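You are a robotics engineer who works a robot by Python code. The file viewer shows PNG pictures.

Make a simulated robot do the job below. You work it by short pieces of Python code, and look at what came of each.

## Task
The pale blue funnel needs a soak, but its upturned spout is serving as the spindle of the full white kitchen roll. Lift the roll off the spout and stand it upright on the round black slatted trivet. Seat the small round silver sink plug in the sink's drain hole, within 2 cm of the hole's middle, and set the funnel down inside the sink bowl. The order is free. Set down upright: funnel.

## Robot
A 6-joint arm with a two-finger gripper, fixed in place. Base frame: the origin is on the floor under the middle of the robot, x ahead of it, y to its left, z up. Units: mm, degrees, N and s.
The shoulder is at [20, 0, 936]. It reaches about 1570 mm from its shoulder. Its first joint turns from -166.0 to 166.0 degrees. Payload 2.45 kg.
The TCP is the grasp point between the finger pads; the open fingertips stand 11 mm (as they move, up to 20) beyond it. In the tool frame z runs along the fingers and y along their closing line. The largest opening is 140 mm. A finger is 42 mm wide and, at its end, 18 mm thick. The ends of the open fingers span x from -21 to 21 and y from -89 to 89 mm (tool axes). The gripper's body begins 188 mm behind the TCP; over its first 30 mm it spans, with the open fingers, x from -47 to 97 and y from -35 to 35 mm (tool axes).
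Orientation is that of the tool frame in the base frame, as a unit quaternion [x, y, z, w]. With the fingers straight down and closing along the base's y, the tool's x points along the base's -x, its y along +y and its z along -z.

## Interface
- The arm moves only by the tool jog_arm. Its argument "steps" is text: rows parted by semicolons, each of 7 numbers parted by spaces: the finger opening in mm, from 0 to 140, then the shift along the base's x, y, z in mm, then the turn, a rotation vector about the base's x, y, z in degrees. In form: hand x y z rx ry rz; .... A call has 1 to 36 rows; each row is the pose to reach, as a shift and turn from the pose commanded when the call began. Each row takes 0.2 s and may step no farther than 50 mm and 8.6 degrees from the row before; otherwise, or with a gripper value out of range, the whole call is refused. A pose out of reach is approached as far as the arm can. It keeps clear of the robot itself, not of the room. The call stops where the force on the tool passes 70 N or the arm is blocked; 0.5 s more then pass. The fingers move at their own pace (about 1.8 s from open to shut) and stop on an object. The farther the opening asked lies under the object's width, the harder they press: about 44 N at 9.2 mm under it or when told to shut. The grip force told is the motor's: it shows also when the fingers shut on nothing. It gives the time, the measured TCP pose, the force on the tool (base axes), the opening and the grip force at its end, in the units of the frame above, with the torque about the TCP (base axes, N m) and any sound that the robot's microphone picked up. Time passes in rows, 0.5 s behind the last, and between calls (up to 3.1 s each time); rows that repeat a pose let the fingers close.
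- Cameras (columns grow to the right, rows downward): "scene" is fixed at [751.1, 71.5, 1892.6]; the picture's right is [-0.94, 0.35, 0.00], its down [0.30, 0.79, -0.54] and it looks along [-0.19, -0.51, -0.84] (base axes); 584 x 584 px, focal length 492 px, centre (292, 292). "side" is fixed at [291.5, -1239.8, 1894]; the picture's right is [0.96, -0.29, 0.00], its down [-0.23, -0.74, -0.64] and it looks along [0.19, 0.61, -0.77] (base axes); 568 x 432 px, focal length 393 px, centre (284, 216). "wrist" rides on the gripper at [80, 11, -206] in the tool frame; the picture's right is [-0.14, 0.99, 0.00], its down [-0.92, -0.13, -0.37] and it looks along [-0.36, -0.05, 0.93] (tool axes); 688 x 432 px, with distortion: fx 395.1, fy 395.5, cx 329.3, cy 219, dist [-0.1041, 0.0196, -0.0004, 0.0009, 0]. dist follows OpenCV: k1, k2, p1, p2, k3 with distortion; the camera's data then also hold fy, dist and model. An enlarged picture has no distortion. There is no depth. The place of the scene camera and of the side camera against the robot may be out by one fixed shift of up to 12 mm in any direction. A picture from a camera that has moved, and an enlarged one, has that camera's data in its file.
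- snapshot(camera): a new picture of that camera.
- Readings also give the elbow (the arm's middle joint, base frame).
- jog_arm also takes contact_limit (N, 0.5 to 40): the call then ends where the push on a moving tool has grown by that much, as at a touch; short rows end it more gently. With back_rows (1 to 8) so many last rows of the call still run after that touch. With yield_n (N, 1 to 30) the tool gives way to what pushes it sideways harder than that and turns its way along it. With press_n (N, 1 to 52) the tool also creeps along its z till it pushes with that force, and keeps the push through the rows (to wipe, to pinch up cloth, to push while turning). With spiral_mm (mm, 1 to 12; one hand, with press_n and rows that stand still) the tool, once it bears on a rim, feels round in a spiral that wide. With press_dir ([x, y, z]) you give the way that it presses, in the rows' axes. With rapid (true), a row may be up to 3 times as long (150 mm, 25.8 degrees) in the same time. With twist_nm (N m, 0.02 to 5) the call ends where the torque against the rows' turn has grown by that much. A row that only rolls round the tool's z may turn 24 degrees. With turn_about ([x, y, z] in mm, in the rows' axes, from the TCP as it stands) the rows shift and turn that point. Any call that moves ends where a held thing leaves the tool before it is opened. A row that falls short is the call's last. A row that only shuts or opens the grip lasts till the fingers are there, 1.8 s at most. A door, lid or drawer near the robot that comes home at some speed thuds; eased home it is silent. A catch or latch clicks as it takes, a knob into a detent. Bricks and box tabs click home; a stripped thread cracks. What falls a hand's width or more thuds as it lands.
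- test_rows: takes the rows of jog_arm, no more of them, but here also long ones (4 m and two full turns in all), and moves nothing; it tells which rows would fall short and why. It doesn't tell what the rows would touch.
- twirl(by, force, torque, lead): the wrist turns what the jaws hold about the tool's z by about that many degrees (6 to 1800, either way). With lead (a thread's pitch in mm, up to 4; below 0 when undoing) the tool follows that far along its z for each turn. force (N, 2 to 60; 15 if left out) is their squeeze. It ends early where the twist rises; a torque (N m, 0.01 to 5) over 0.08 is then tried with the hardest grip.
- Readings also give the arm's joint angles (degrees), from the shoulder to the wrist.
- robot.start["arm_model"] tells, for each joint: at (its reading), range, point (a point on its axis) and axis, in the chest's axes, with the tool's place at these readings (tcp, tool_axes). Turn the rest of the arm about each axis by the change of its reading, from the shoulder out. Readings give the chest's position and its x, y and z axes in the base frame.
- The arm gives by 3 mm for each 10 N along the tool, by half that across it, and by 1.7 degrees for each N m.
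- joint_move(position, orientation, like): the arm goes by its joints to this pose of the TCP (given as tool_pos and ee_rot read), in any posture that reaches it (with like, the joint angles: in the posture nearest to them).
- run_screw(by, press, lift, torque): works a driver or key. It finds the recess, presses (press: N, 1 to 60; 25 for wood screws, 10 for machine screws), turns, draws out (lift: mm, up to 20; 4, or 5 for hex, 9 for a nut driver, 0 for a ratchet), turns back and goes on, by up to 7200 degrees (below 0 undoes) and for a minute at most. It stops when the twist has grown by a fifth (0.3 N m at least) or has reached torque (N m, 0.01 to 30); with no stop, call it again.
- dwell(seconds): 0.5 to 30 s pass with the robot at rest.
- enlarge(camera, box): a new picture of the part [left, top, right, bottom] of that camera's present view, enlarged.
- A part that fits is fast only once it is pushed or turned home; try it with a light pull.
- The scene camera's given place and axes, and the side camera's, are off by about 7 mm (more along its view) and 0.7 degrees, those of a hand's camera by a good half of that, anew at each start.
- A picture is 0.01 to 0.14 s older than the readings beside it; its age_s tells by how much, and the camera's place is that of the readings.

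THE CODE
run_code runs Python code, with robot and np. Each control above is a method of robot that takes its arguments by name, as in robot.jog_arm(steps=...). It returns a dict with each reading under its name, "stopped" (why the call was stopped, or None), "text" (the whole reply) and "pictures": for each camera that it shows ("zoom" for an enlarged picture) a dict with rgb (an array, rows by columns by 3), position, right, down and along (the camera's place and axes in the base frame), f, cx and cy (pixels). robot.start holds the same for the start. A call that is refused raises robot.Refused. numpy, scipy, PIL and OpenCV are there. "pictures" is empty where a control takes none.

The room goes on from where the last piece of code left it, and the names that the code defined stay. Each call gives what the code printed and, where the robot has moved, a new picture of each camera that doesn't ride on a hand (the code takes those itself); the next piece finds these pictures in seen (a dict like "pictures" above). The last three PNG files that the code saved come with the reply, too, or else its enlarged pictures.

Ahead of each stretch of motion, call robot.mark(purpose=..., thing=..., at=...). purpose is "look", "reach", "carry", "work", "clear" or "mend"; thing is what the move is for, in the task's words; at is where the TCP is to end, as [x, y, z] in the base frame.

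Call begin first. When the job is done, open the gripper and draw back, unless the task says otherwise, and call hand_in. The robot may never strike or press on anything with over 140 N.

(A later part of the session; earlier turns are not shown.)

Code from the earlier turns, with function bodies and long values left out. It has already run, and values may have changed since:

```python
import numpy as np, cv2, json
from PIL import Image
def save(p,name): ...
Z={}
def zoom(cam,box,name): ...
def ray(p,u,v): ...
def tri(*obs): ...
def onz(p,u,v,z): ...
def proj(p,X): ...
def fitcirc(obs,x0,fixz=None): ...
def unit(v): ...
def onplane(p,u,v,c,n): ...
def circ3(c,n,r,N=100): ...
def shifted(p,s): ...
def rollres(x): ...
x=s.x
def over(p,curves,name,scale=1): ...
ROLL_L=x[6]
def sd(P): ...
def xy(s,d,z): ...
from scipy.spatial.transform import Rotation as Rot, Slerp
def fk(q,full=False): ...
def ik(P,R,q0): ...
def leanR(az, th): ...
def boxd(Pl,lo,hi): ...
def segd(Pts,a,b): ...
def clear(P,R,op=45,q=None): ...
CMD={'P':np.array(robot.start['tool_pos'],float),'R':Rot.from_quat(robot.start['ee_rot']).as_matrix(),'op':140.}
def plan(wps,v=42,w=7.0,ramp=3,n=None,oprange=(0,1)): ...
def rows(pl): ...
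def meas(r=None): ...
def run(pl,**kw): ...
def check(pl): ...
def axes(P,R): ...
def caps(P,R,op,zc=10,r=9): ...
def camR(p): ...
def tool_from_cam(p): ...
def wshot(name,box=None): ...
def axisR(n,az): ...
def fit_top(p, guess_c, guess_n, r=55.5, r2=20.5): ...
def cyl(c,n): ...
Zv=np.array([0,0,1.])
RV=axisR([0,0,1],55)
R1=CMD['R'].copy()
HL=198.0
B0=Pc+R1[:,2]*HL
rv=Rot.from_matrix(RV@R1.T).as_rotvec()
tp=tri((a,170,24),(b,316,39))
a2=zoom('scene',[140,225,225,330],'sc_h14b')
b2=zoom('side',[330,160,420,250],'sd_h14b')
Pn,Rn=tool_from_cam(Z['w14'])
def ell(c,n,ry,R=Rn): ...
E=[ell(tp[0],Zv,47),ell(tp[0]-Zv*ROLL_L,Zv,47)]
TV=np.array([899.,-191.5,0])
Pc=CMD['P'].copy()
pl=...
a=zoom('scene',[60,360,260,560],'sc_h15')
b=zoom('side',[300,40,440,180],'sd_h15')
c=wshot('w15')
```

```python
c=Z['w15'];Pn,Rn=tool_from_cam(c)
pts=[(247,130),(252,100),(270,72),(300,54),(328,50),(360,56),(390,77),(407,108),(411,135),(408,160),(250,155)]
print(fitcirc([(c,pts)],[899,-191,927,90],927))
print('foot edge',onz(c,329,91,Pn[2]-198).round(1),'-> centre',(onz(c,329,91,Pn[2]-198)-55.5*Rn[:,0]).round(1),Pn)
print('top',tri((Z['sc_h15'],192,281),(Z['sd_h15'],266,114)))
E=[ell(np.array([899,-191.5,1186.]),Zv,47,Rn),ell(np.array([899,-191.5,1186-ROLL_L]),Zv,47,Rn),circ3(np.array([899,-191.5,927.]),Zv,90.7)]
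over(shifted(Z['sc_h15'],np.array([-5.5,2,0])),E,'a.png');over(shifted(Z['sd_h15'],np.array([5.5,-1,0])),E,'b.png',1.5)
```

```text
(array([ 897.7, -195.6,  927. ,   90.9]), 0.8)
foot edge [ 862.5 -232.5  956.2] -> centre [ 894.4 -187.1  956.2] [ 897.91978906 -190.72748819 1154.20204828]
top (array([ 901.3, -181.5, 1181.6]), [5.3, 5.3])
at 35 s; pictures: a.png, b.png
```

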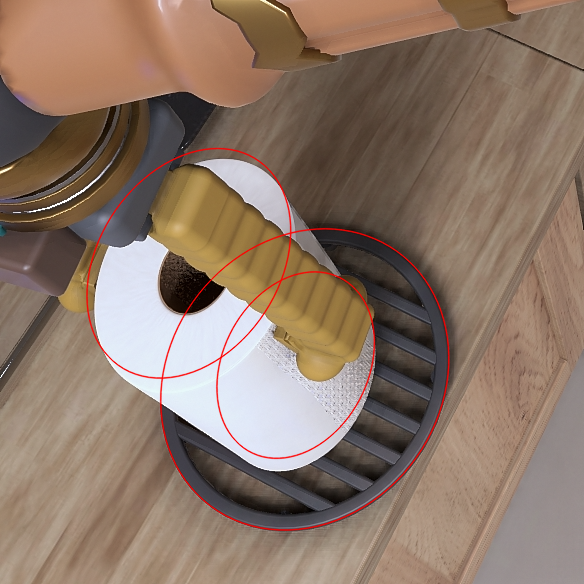

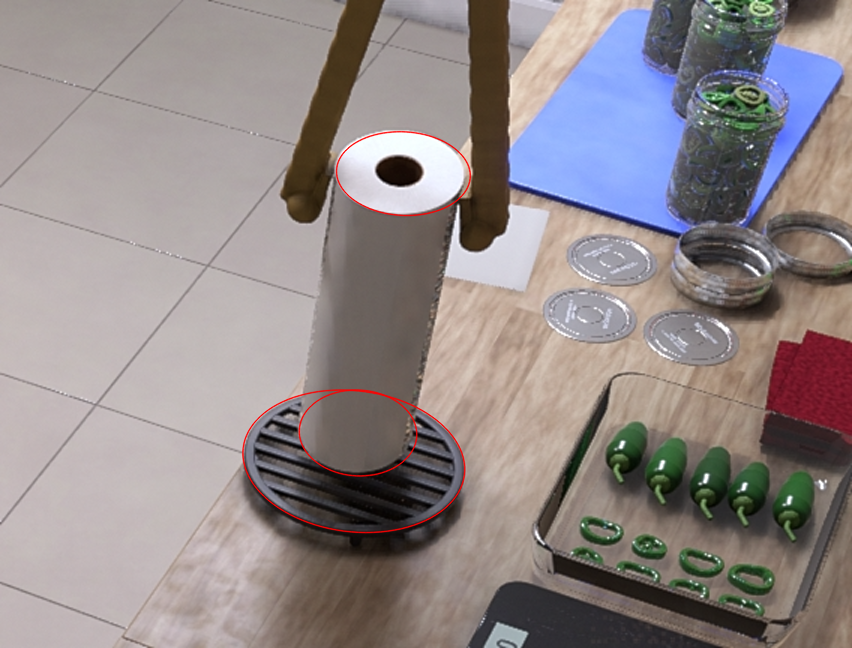

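```python
b=CMD['P']+[2,-7,0]
pl=[(CMD['P']+[0.8,-2.8,-3.5],np.zeros(3),96),(CMD['P']+[1.6,-5.6,-7],np.zeros(3),96)]+[(b+[0,0,-dz],np.zeros(3),96) for dz in (11,15,18.5,21,23,25,27,29,31,33,35,37,39)]
r=run(pl,contact_limit=4)
a=zoom('scene',[60,360,260,560],'sc_h16');b=zoom('side',[310,60,420,170],'sd_h16')
c=wshot('w16')
```

```text
stopped stopped in row 10: the force on the tool changed by as much as was asked; the commanded pose now lies on the row's line, as far along as the tool got | tcp [ 900.7 -197.2 1128. ] sd [ 497.4  776.3 1128. ] err [0. 0. 0.] [0. 0. 0.] | F [-0.1, -0.2, -1.2] T [0.01, 0.05, 0.0] | op 101.2 19.8 | q [12.6, 26.6, 0.0, 78.0, -0.2, 75.0, -67.6] t 37.9
time: 37.9
tool_pos: [900.7, -197.2, 1128.0]
ee_rot: [-0.461, 0.887, -0.003, 0.002]
force: [-0.1, -0.2, -1.2]
ft_torque: [0.01, 0.05, 0.0]
opening: 101.2
grasp_force: 19.8
joint angles: [12.6, 26.6, 0.0, 78.0, -0.2, 75.0, -67.6]
elbow: [370.9, -81.1, 1541.9]
joints allow a turn about the tool's z of: [240.0, -100.0]
chest position: [0.4, 0.5, 936.1]
chest axes: [[1.0, 0.0, -0.0001], [0.0, 1.0, 0.0], [0.0001, 0.0, 1.0]]
stopped in row 10: the force on the tool changed by as much as was asked; the commanded pose now lies on the row's line, as far along as the tool got
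pose now [ 899.3 -198.3 1127. ] vs cmd [-1.4 -1.1 -1. ] [0.02 0.19 0.1 ]
at 38 s; pictures: scene, side, sc_h16.png, sd_h16.png, w16.png
```

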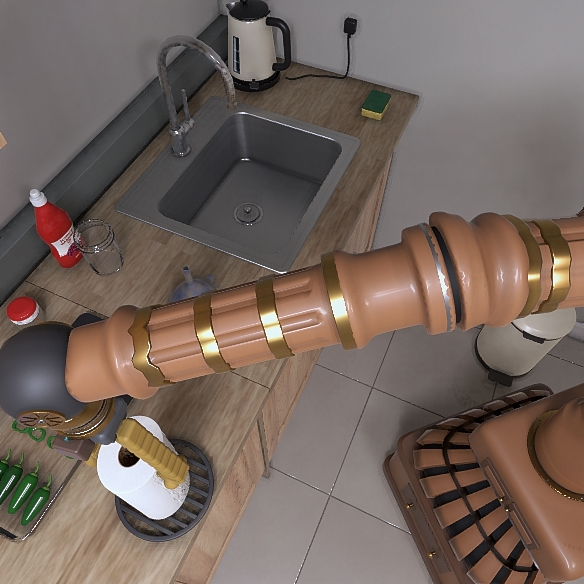

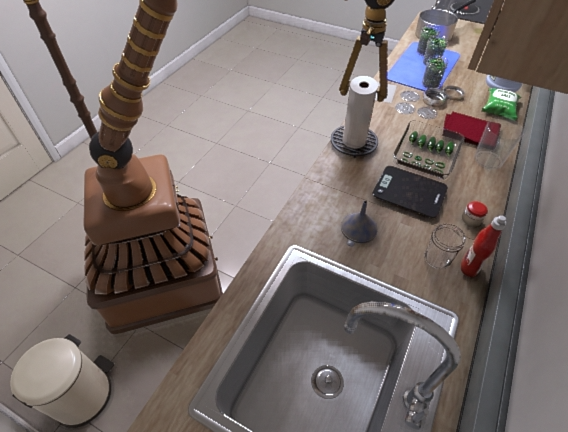

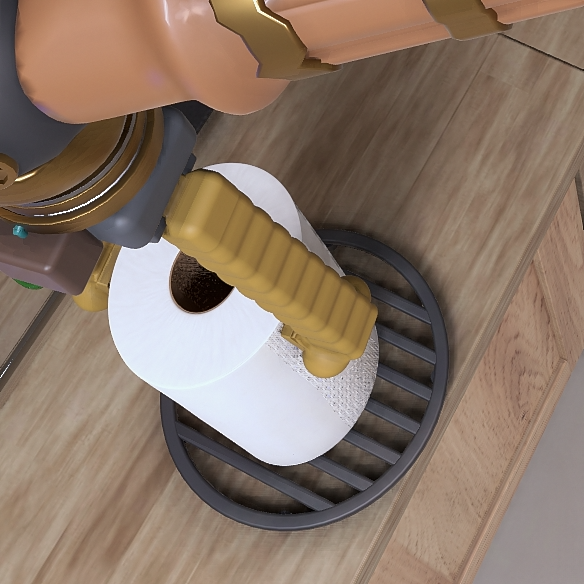

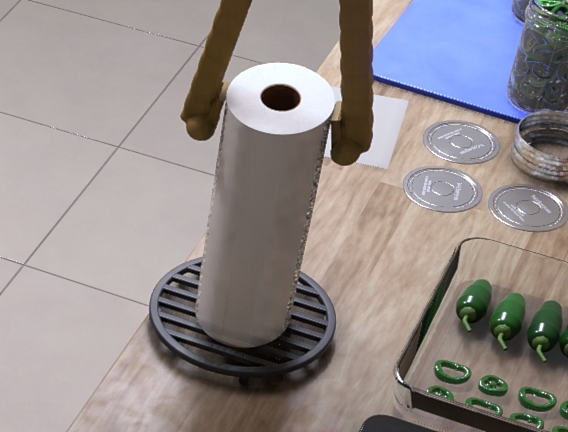

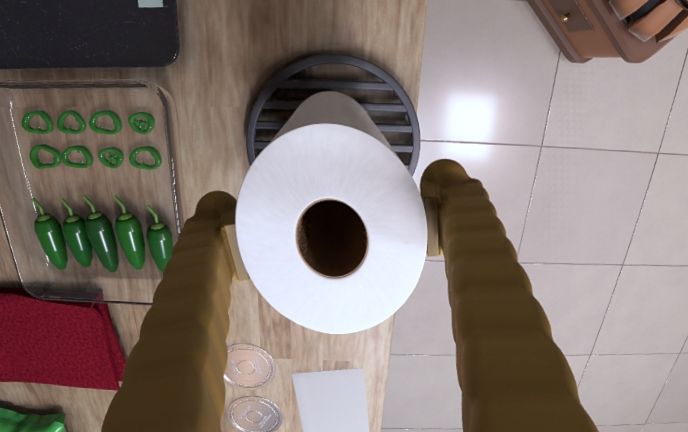

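```python
robot.mark(purpose='clear',thing='kitchen roll',at=[900,-197,1200])
b=CMD['P']+[0,0,-2]
r=run([(b,np.zeros(3),140),(b,np.zeros(3),140)])
a=zoom('scene',[60,360,260,560],'sc_h17');b=zoom('side',[310,60,420,170],'sd_h17')
c=wshot('w17')
```

```text
stopped None | tcp [ 900.8 -198.3 1126.3] sd [ 496.7  777.2 1126.3] err [ 0.1 -1.1  0.3] [-0.05  0.1  -0.  ] | F [0.3, -1.0, 0.5] T [-0.02, -0.01, 0.0] | op 139.6 0.0 | q [12.6, 26.7, 0.0, 78.1, -0.2, 74.9, -67.6] t 38.9
pose now [ 900.3 -199.5 1126.4] vs cmd [-0.4 -2.3  0.4] [0.03 0.14 0.17]
at 39 s; pictures: scene, side, sc_h17.png, sd_h17.png, w17.png
```

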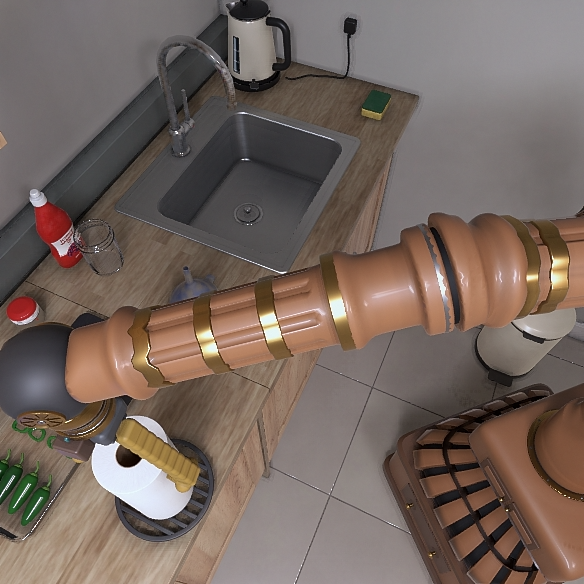

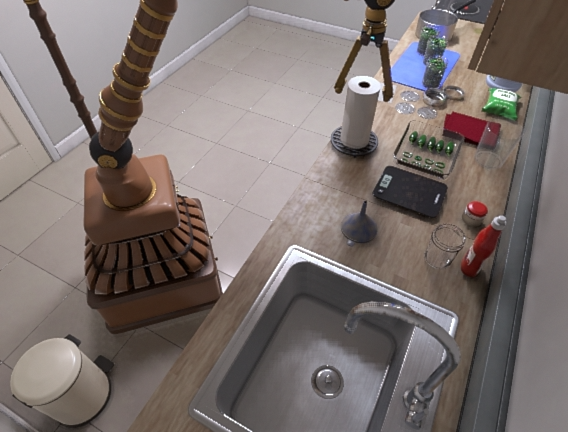

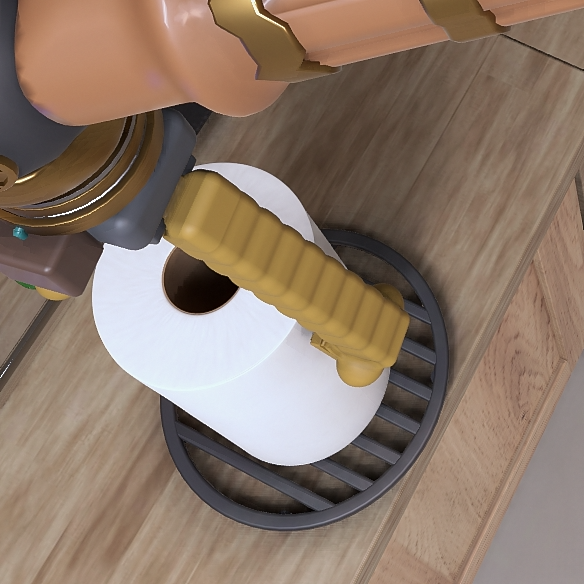

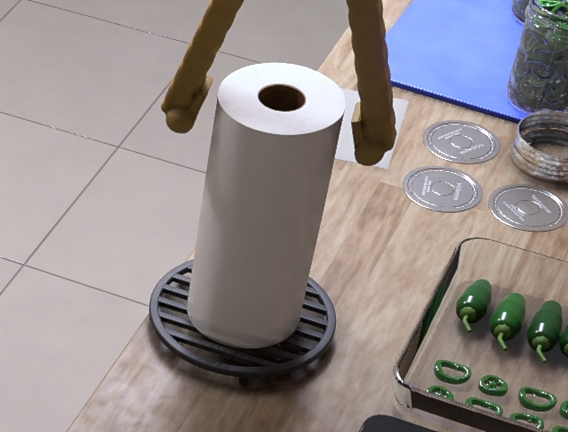

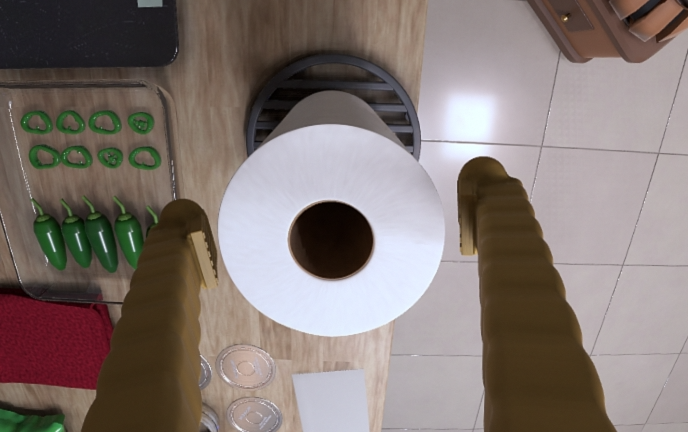

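```python
RF=axisR([0,0,1],30)
Pc=CMD['P'].copy()
FH=np.array([746,-584.5,1075.])
pl=plan([(Pc+[0,0,45],None,140),(Pc+[-6,-18,76],None,140),(Pc+[-42,-115,82],axisR([0,0,1],47),125),(np.array([770,-520,1135]),axisR([0,0,1],33),60),(FH,RF,46)],v=38,ramp=3)
for P_,rv_,o in pl: print(P_.round(),np.degrees(rv_).round(1),round(o))
robot.mark(purpose='reach',thing='funnel',at=[746,-584,1018])
r=run(pl)
c=wshot('w18')
uv=proj(c,[746,-584.5,980])[0]
c=wshot('w18z',[int(uv[0]-130),int(uv[1]-85),int(uv[0]+130),int(uv[1]+85)])
```

```text
[ 901. -197. 1132.] [0. 0. 0.] 140
[ 901. -197. 1151.] [0. 0. 0.] 140
[ 900. -199. 1181.] [0. 0. 0.] 140
[ 892. -224. 1203.] [ 0.   0.  -0.2] 140
[ 879. -259. 1207.] [ 0.1  0.2 -3. ] 135
[ 866. -293. 1208.] [ 0.2  0.3 -6.3] 129
[ 852. -328. 1207.] [ 0.2  0.3 -9.1] 122
[ 838. -362. 1203.] [  0.2   0.3 -11.6] 112
[ 824. -395. 1194.] [  0.2   0.3 -13.9] 102
[ 810. -427. 1182.] [  0.3   0.3 -16.2] 90
[ 796. -458. 1168.] [  0.3   0.3 -18.3] 79
[ 783. -489. 1152.] [  0.3   0.3 -20.2] 69
[ 770. -519. 1135.] [  0.3   0.3 -21.9] 60
[ 759. -548. 1114.] [  0.3   0.3 -23.3] 54
[ 752. -569. 1093.] [  0.3   0.3 -24.3] 49
[ 747. -581. 1080.] [  0.3   0.3 -24.8] 47
[ 746. -584. 1075.] [  0.3   0.3 -24.9] 46
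stopped None | tcp [ 747.  -584.9 1073.5] sd [ 114.6  941.8 1073.5] err [ 1.  -0.4 -1.5] [0.27 0.31 0.13] | F [0.7, -0.1, -0.3] T [0.05, 0.02, 0.01] | op 45.6 0.1 | q [38.8, 30.5, 0.0, 77.0, 0.0, 72.9, -68.9] t 42.8
pose now [ 745.4 -585.2 1074.6] vs cmd [-0.6 -0.7 -0.4] [0.3  0.26 0.14]
pose now [ 745.4 -585.2 1074.6] vs cmd [-0.6 -0.7 -0.4] [0.3  0.26 0.14]
at 43 s; pictures: scene, side, w18.png, w18z.png
```

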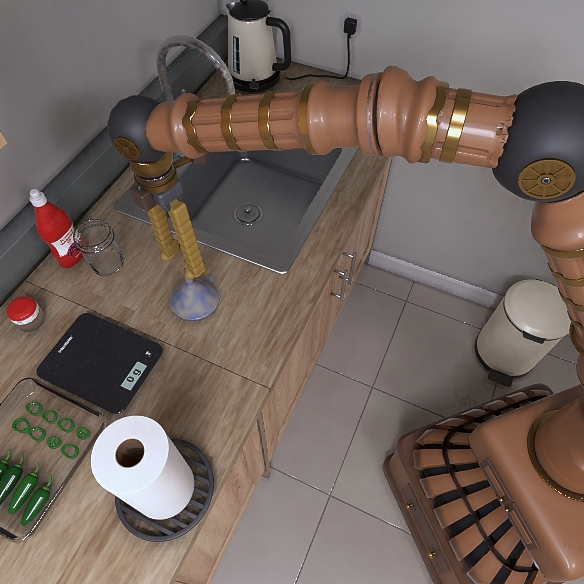

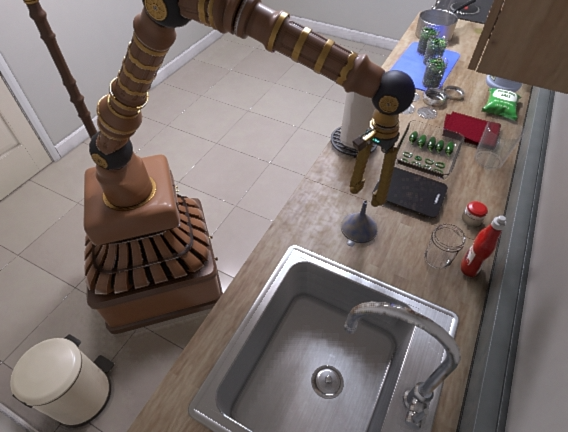

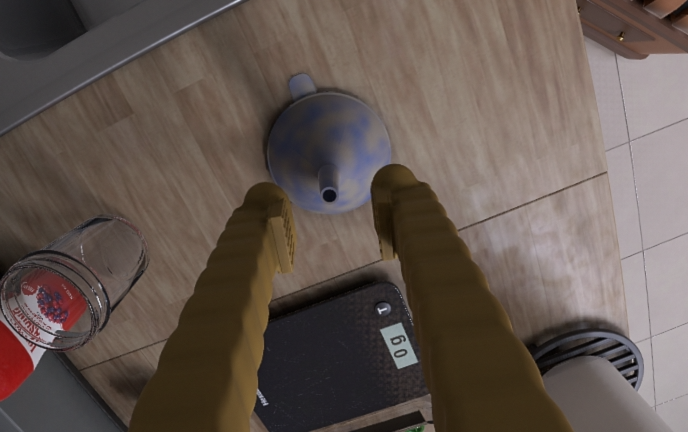

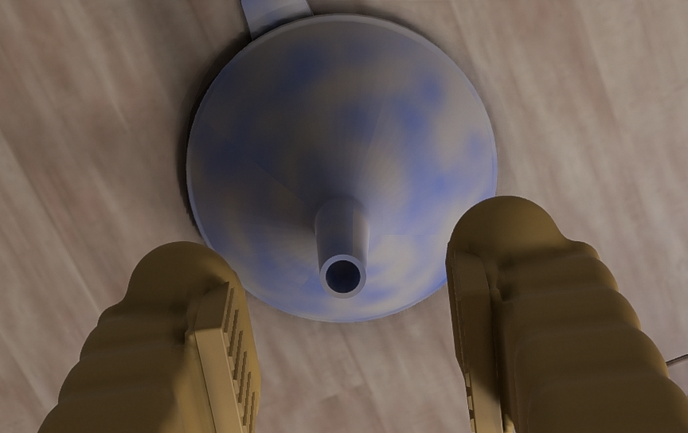

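```python
c=Z['w18z'];Pn,Rn=tool_from_cam(c)
tip=onz(c,343,276,1037);print('tip',tip.round(1),'dia',np.linalg.norm(onz(c,320,276,1037)-onz(c,366,276,1037)))
rim=[(187,165),(200,100),(250,42),(330,14),(410,30),(470,85),(497,165),(400,311),(340,322),(280,310),(200,232)]
print(fitcirc([(c,rim)],[746,-584,917,58],917))
print(tri((c,343,276),(Z['sc_h14b'],310,242),(Z['sd_h14b'],237,202)))
```

```text
tip [ 746.4 -585.4 1037. ] dia 11.981027967829112
(array([ 746.6, -585.4,  917. ,   58. ]), 0.3)
(array([ 745. , -583.7, 1036.6]), [2.3, 2.1, 4.0])
at 43 s; pictures: none, as the robot has not moved
```

```python
G=CMD['P']+np.array([747.0,-586.2,1016])-Pn
pl=plan([(G+[0,0,25],RF,38),(G,RF,30)],v=18,ramp=2)
pl.append((G,pl[-1][1],8))
r=run(pl)
c=wshot('w19z',[200,80,470,300])
a=zoom('scene',[145,230,245,330],'sc_h19');b=zoom('side',[325,170,405,250],'sd_h19')
```

```text
stopped None | tcp [ 747.  -587.4 1015.2] sd [ 112.9  943.6 1015.2] err [-0.6 -1.9 -1.2] [0.3  0.2  0.13] | F [0.7, 0.8, 0.4] T [-0.01, -0.04, -0.05] | op 16.8 35.2 | q [38.8, 32.0, 0.0, 80.8, 0.1, 67.5, -69.0] t 45.1
pose now [ 747.6 -586.4 1014.6] vs cmd [-0.  -0.8 -1.7] [0.32 0.12 0.08]
at 45 s; pictures: scene, side, w19z.png, sc_h19.png, sd_h19.png
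```

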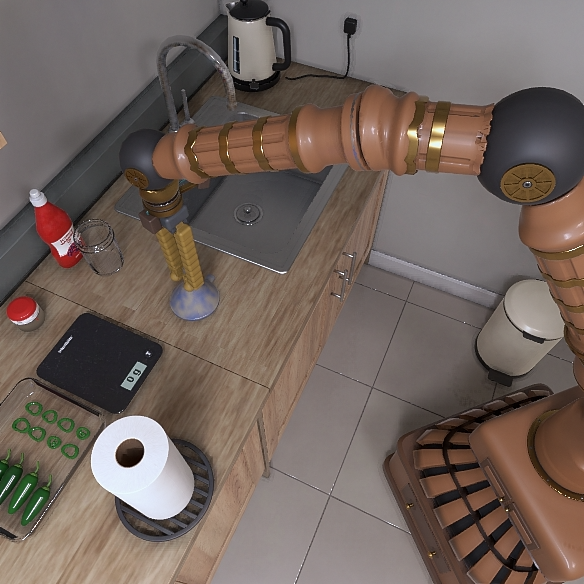

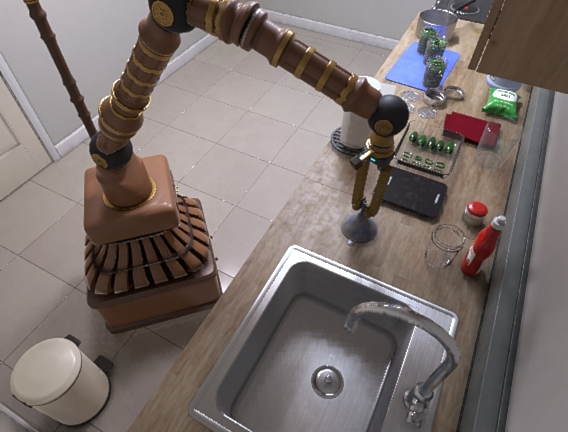

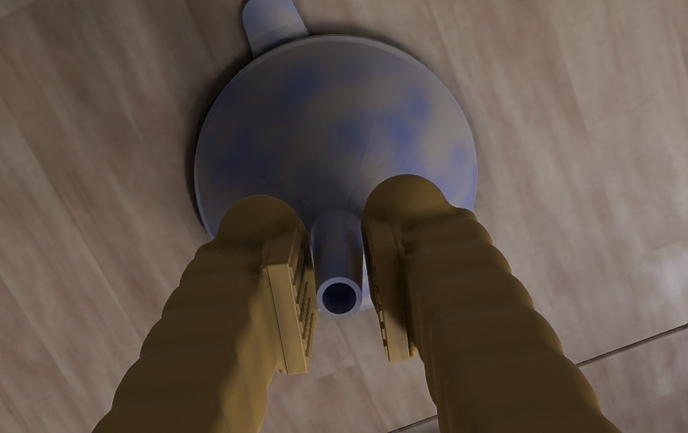

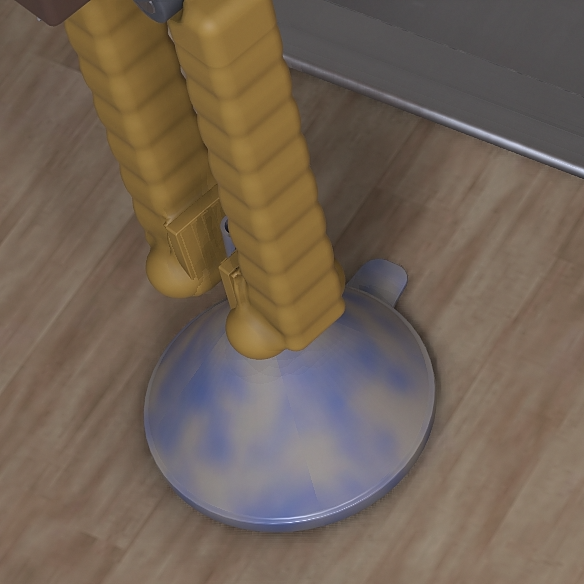

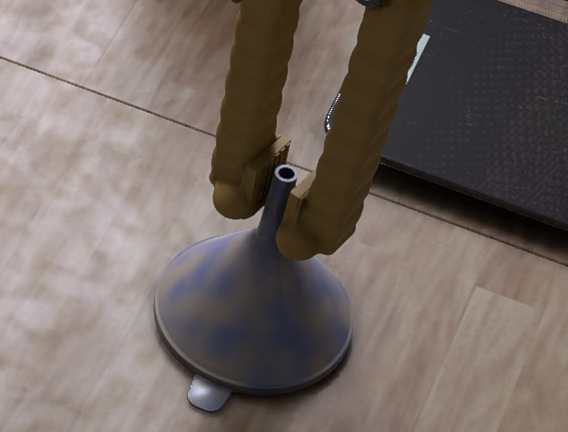

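```python
Pc=CMD['P'].copy()
pl=plan([(Pc+[-2,-2,28],),(xy(50,942,1066),),(xy(-110,938,1064),),(xy(-183,935,1000),),(xy(-190,935,872),)],v=34,ramp=3)
check(pl);print(robot.test_rows(steps=rows(pl))['text'])
F=xy(-190,935,741)
over(Z['sd_sink'],[circ3(F,Zv,58),circ3(F+[0,0,172],Zv,58)],'a.png')
```

```text
[ 114.5  942.6 1021.8] 8 {'fing': 383, 'body': 314, 'wrist': 368, 'hous': 357, 'fore': 383, 'reach': 0} [ 39.  32.   0.  81.   0.  68. -69.]
[ 113.1  942.6 1037.9] 8 {'fing': 382, 'body': 313, 'wrist': 369, 'hous': 360, 'fore': 386, 'reach': 0} [ 39.  31.   0.  80.   0.  69. -69.]
[  95.9  942.5 1056.4] 8 {'fing': 365, 'body': 299, 'wrist': 355, 'hous': 350, 'fore': 375, 'reach': 0} [ 40.  31.   0.  79.   0.  71. -70.]
[  64.7  942.2 1064.8] 8 {'fing': 335, 'body': 271, 'wrist': 328, 'hous': 325, 'fore': 350, 'reach': 0} [ 42.  30.   0.  79.   0.  71. -72.]
[  32.3  941.7 1066. ] 8 {'fing': 303, 'body': 242, 'wrist': 298, 'hous': 298, 'fore': 322, 'reach': 0} [ 44.  30.   0.  79.   0.  71. -74.]
[-1.0000e-01  9.4110e+02  1.0658e+03] 8 {'fing': 272, 'body': 213, 'wrist': 269, 'hous': 271, 'fore': 295, 'reach': 0} [ 46.  30.   0.  79.   0.  71. -76.]
[ -32.5  940.3 1065.5] 8 {'fing': 241, 'body': 186, 'wrist': 240, 'hous': 245, 'fore': 268, 'reach': 0} [ 48.  30.   0.  79.   0.  71. -78.]
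[ -64.9  939.4 1065.1] 8 {'fing': 210, 'body': 160, 'wrist': 212, 'hous': 221, 'fore': 242, 'reach': 0} [ 50.  30.   0.  79.   0.  71. -80.]
[ -97.4  938.4 1064.4] 8 {'fing': 181, 'body': 137, 'wrist': 185, 'hous': 199, 'fore': 218, 'reach': 0} [ 52.  30.   0.  79.   0.  71. -82.]
[-129.   937.3 1058.9] 8 {'fing': 152, 'body': 117, 'wrist': 158, 'hous': 176, 'fore': 194, 'reach': 0} [ 54.  31.   0.  78.   0.  71. -84.]
[-155.8  936.1 1041. ] 8 {'fing': 130, 'body': 101, 'wrist': 132, 'hous': 152, 'fore': 168, 'reach': 0} [ 55.  31.   0.  79.   0.  69. -85.]
[-176.7  935.2 1016.4] 8 {'fing': 113, 'body': 91, 'wrist': 110, 'hous': 130, 'fore': 145, 'reach': 0} [ 57.  32.   0.  80.   0.  67. -87.]
[-184.8  935.   985.3] 8 {'fing': 107, 'body': 84, 'wrist': 100, 'hous': 111, 'fore': 126, 'reach': 0} [ 57.  33.   0.  82.   0.  65. -87.]
[-187.6  935.   953. ] 8 {'fing': 105, 'body': 82, 'wrist': 93, 'hous': 95, 'fore': 111, 'reach': 0} [ 57.  34.   0.  84.   0.  62. -87.]
[-189.2  935.   920.6] 8 {'fing': 105, 'body': 82, 'wrist': 91, 'hous': 84, 'fore': 100, 'reach': 0} [ 57.  35.   0.  85.   0.  59. -87.]
[-189.8  935.   893.6] 8 {'fing': 112, 'body': 82, 'wrist': 90, 'hous': 79, 'fore': 96, 'reach': 0} [ 57.  36.   0.  86.   0.  57. -87.]
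[-190.   935.   877.4] 8 {'fing': 118, 'body': 83, 'wrist': 90, 'hous': 77, 'fore': 93, 'reach': 0} [ 58.  37.   0.  87.   0.  56. -88.]
[-190.  935.  872.] 8 {'fing': 121, 'body': 84, 'wrist': 90, 'hous': 76, 'fore': 93, 'reach': 0} [ 58.  37.   0.  87.   0.  56. -88.]
every row is in reach
at 45 s; pictures: scene, side, a.png
```

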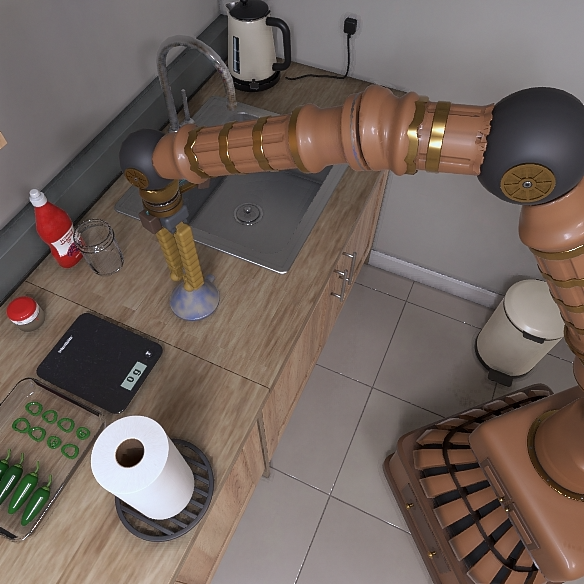

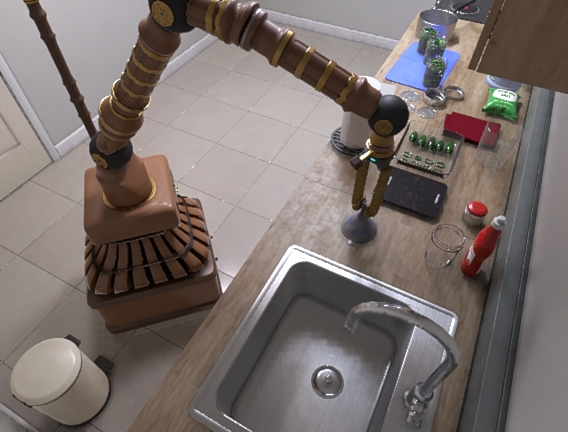

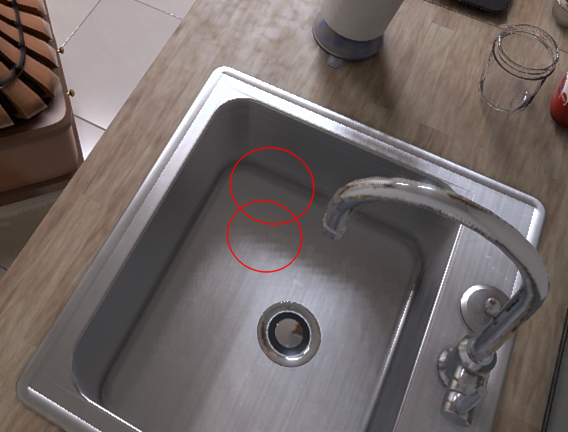

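```python
robot.mark(purpose='carry',thing='funnel',at=list(xy(-190,935,845).round()))
r=run(pl)
c=wshot('w20')
b=zoom('side',[240,250,400,410],'sd_h20')
```

```text
stopped None | tcp [ 527.6 -795.4  871.5] sd [-189.4  935.5  871.5] err [ 0.8  0.1 -0.5] [0.3  0.2  0.13] | F [0.0, 1.3, -0.3] T [-0.03, -0.02, -0.01] | op 16.8 35.4 | q [57.4, 37.5, 0.0, 86.8, -0.1, 56.1, -87.5] t 49.1
pose now [ 527.6 -794.8  871.9] vs cmd [ 0.8  0.7 -0.1] [0.41 0.14 0.08]
at 49 s; pictures: scene, side, w20.png, sd_h20.png
```

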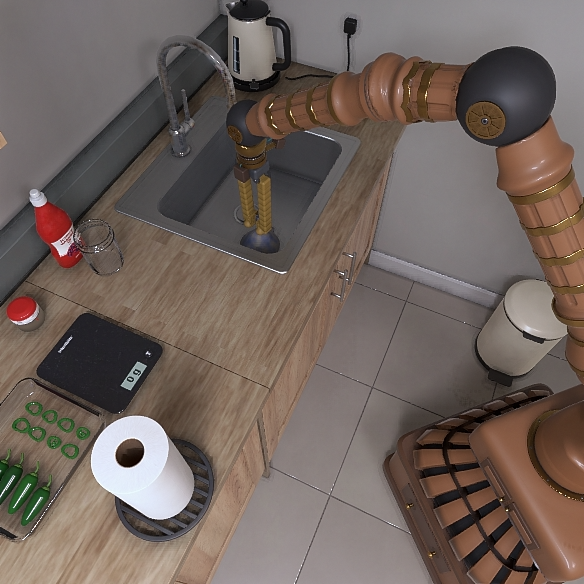

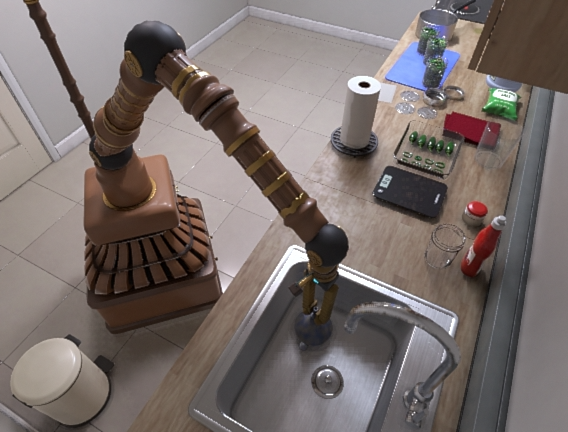

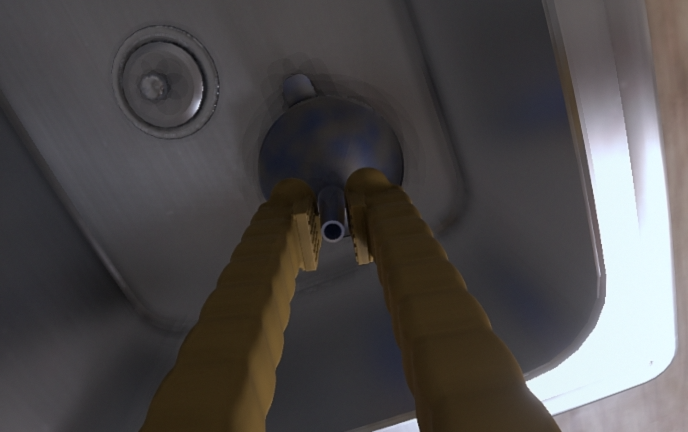

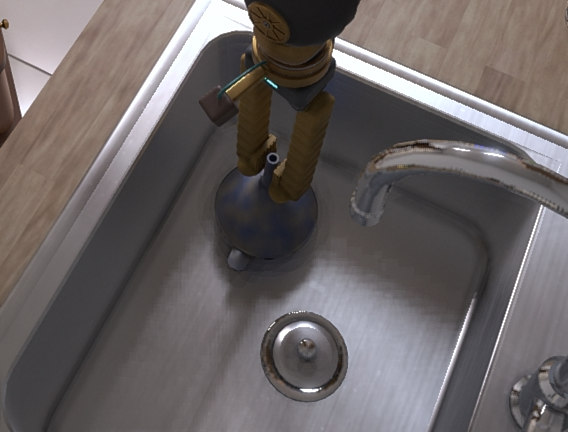

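```python
b=CMD['P'].copy()
pl=[(b+[0,0,-dz],np.zeros(3),8) for dz in (4.5,9,13.5,17.5,20.5,23,25,26.5,28,29.5,31,32.5,34,35.5,37,39)]
r=run(pl,contact_limit=3.5)
c=wshot('w21')
b=zoom('side',[270,280,370,380],'sd_h21')
```

```text
stopped stopped in row 11: the force on the tool changed by as much as was asked; the commanded pose now lies on the row's line, as far along as the tool got | tcp [ 528.5 -796.6  844.7] sd [-189.6  937.   844.7] err [0. 0. 0.] [0. 0. 0.] | F [-0.6, 0.2, 2.0] T [0.03, 0.02, -0.01] | op 16.8 35.5 | q [57.5, 38.7, 0.0, 87.7, -0.1, 54.0, -87.5] t 51.8
time: 51.8
tool_pos: [528.5, -796.6, 844.7]
ee_rot: [-0.26, 0.966, 0.003, -0.001]
force: [-0.6, 0.2, 2.0]
ft_torque: [0.03, 0.02, -0.01]
opening: 16.8
grasp_force: 35.5
joint angles: [57.5, 38.7, 0.0, 87.7, -0.1, 54.0, -87.5]
elbow: [275.0, -401.4, 1453.1]
joints allow a turn about the tool's z of: [260.0, -80.0]
chest position: [0.4, 0.4, 936.1]
chest axes: [[1.0, 0.0, -0.0001], [0.0, 1.0, 0.0001], [0.0001, -0.0001, 1.0]]
stopped in row 11: the force on the tool changed by as much as was asked; the commanded pose now lies on the row's line, as far along as the tool got
pose now [ 524.6 -797.   843.7] vs cmd [-3.9 -0.4 -1. ] [-0.04 -0.09  0.  ]
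at 52 s; pictures: scene, side, w21.png, sd_h21.png
```

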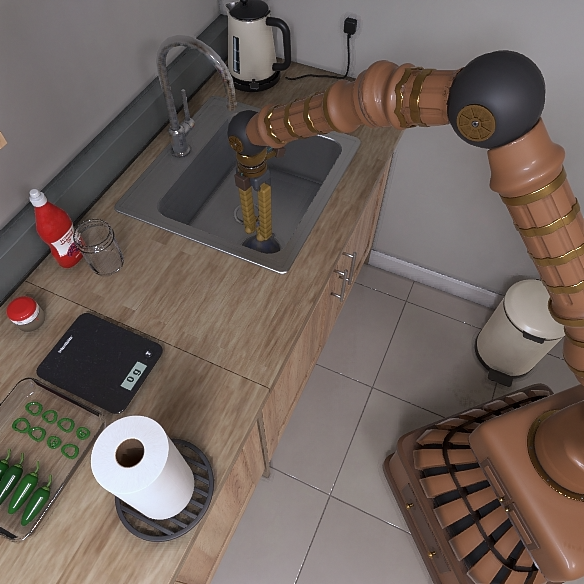

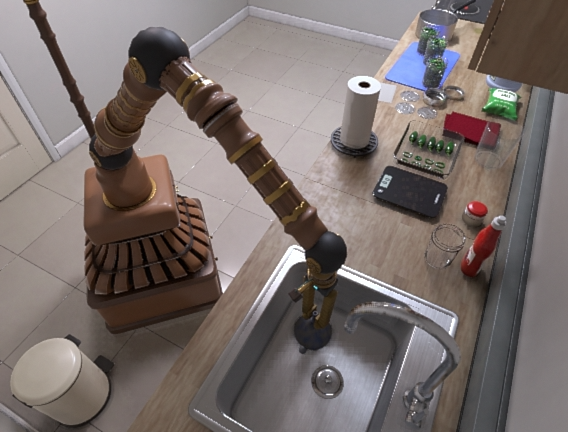

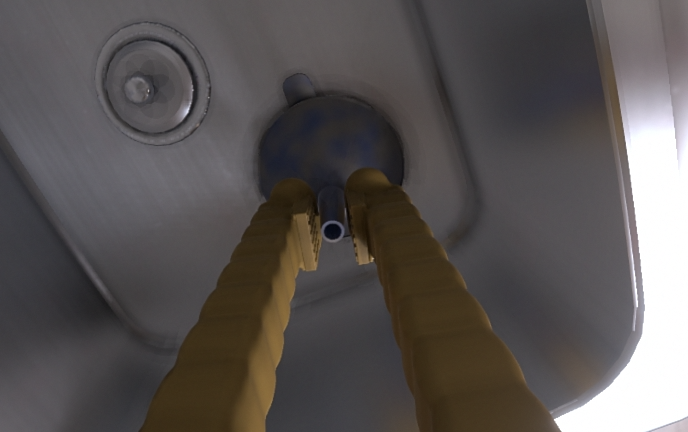

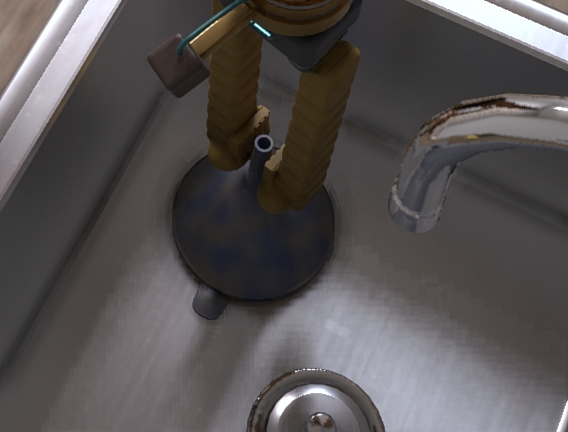

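```python
E=xy(-190,760,1180)
robot.mark(purpose='clear',thing='funnel',at=list(E.round()))
Pc=CMD['P'].copy()
r=run([(Pc,np.zeros(3),50)])
pl=plan([(Pc+[0,0,55],None,55),(xy(-188,920,1010),None,85),(E,None,140)],v=40,ramp=3)
r=run(pl)
a=zoom('scene',[200,170,310,280],'f_sc');b=zoom('side',[265,295,385,415],'f_sd');c=zoom('side',[305,60,415,170],'f_roll')
```

```text
stopped None | tcp [ 528.5 -796.7  844.2] sd [-189.6  937.1  844.2] err [ 0.  -0.1 -0.5] [0. 0. 0.] | F [0.6, -0.2, 0.8] T [0.01, 0.01, -0.03] | op 49.5 0.0 | q [57.5, 38.7, 0.0, 87.7, -0.1, 54.0, -87.5] t 53.0
stopped None | tcp [ 403.3 -673.  1181. ] sd [-190.7  761.1 1181. ] err [ 0.2 -1.2  1. ] [-0.19 -0.17 -0.11] | F [0.0, -0.2, 0.1] T [0.0, 0.01, 0.0] | op 138.8 0.0 | q [60.3, 15.3, 0.0, 89.9, 0.0, 74.9, -90.4] t 56.1
at 56 s; pictures: scene, side, f_sc.png, f_sd.png, f_roll.png
```

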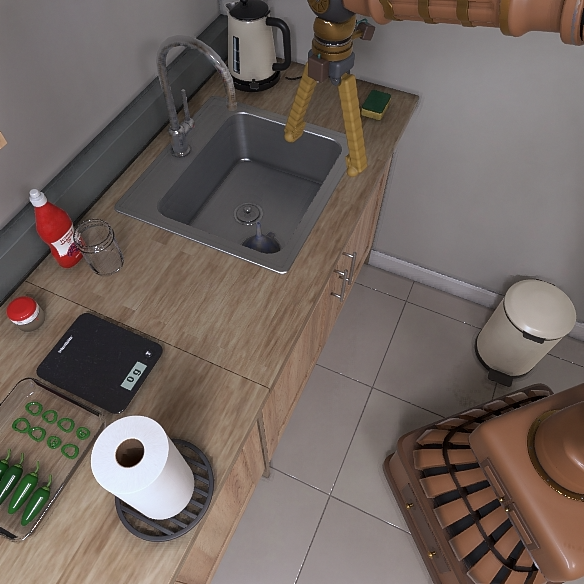

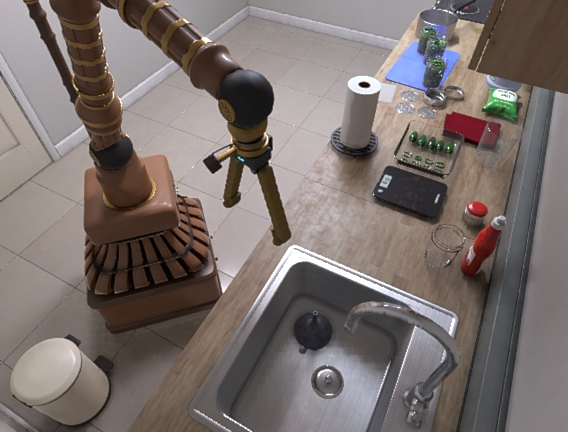

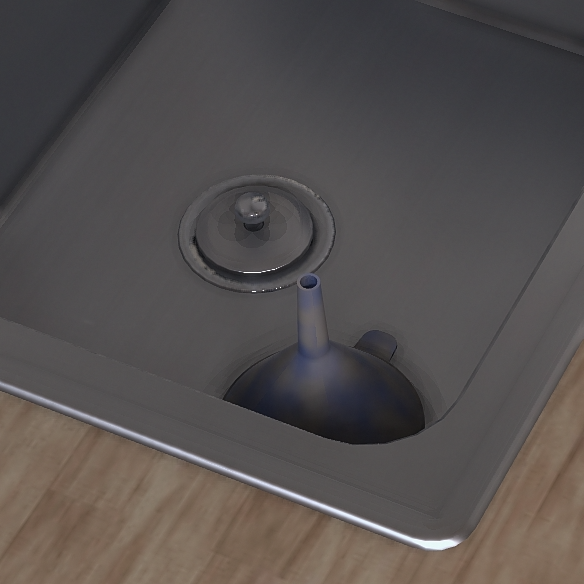

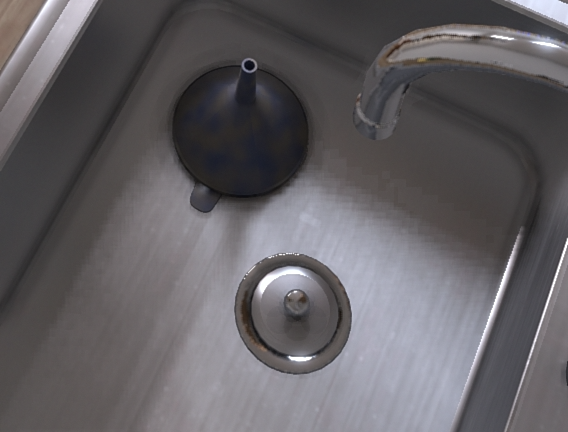

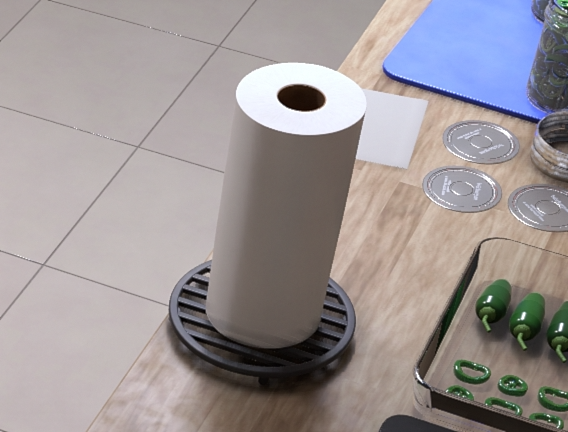

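```python
k=tri((Z['f_sc'],252,204),(Z['f_sd'],296,300));print('knob',k,'off drain',np.hypot(*(k[0][:2]-[511.6,-945.7])).round(1))
print('spout tip',tri((Z['f_sc'],309,282),(Z['f_sd'],249,66)))
print('rim',fitcirc([(Z['f_sd'],[(173,130),(185,92),(220,68),(275,76),(300,100),(309,135),(295,172),(250,196),(215,190),(183,165)])],[527,-796,747,58],747))
print('roll top',tri((seen['scene'],130,453),(Z['f_roll'],302,97)))
D=[]
for cam in ('scene','side'):
    A=cv2.GaussianBlur(robot.start['pictures'][cam]['rgb'].astype(float),(0,0),1.2);B=cv2.GaussianBlur(seen[cam]['rgb'].astype(float),(0,0),1.2)
    d=np.clip(np.abs(A-B).max(2)*4,0,255).astype(np.uint8);Image.fromarray(d).save('d_'+cam+'.png')
```

```text
knob (array([ 512.5, -945. ,  766.4]), [1.6, 1.6]) off drain 1.1
spout tip (array([ 522.2, -794.3,  865.1]), [1.6, 1.6])
rim (array([ 520.7, -794.7,  747. ,   57.7]), 0.41)
roll top (array([ 900.5, -192.4, 1159.1]), [4.3, 4.3])
at 56 s; pictures: d_scene.png, d_side.png
```

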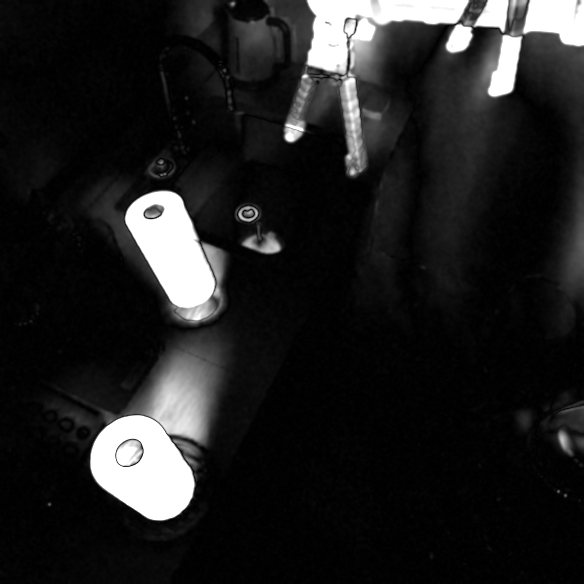

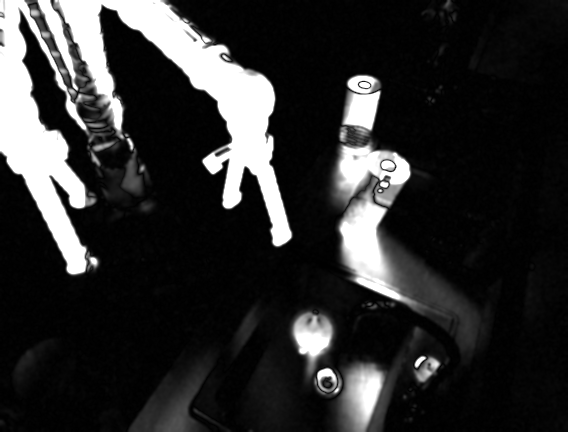

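Request:
hand_in()

```text
Handed in.
```

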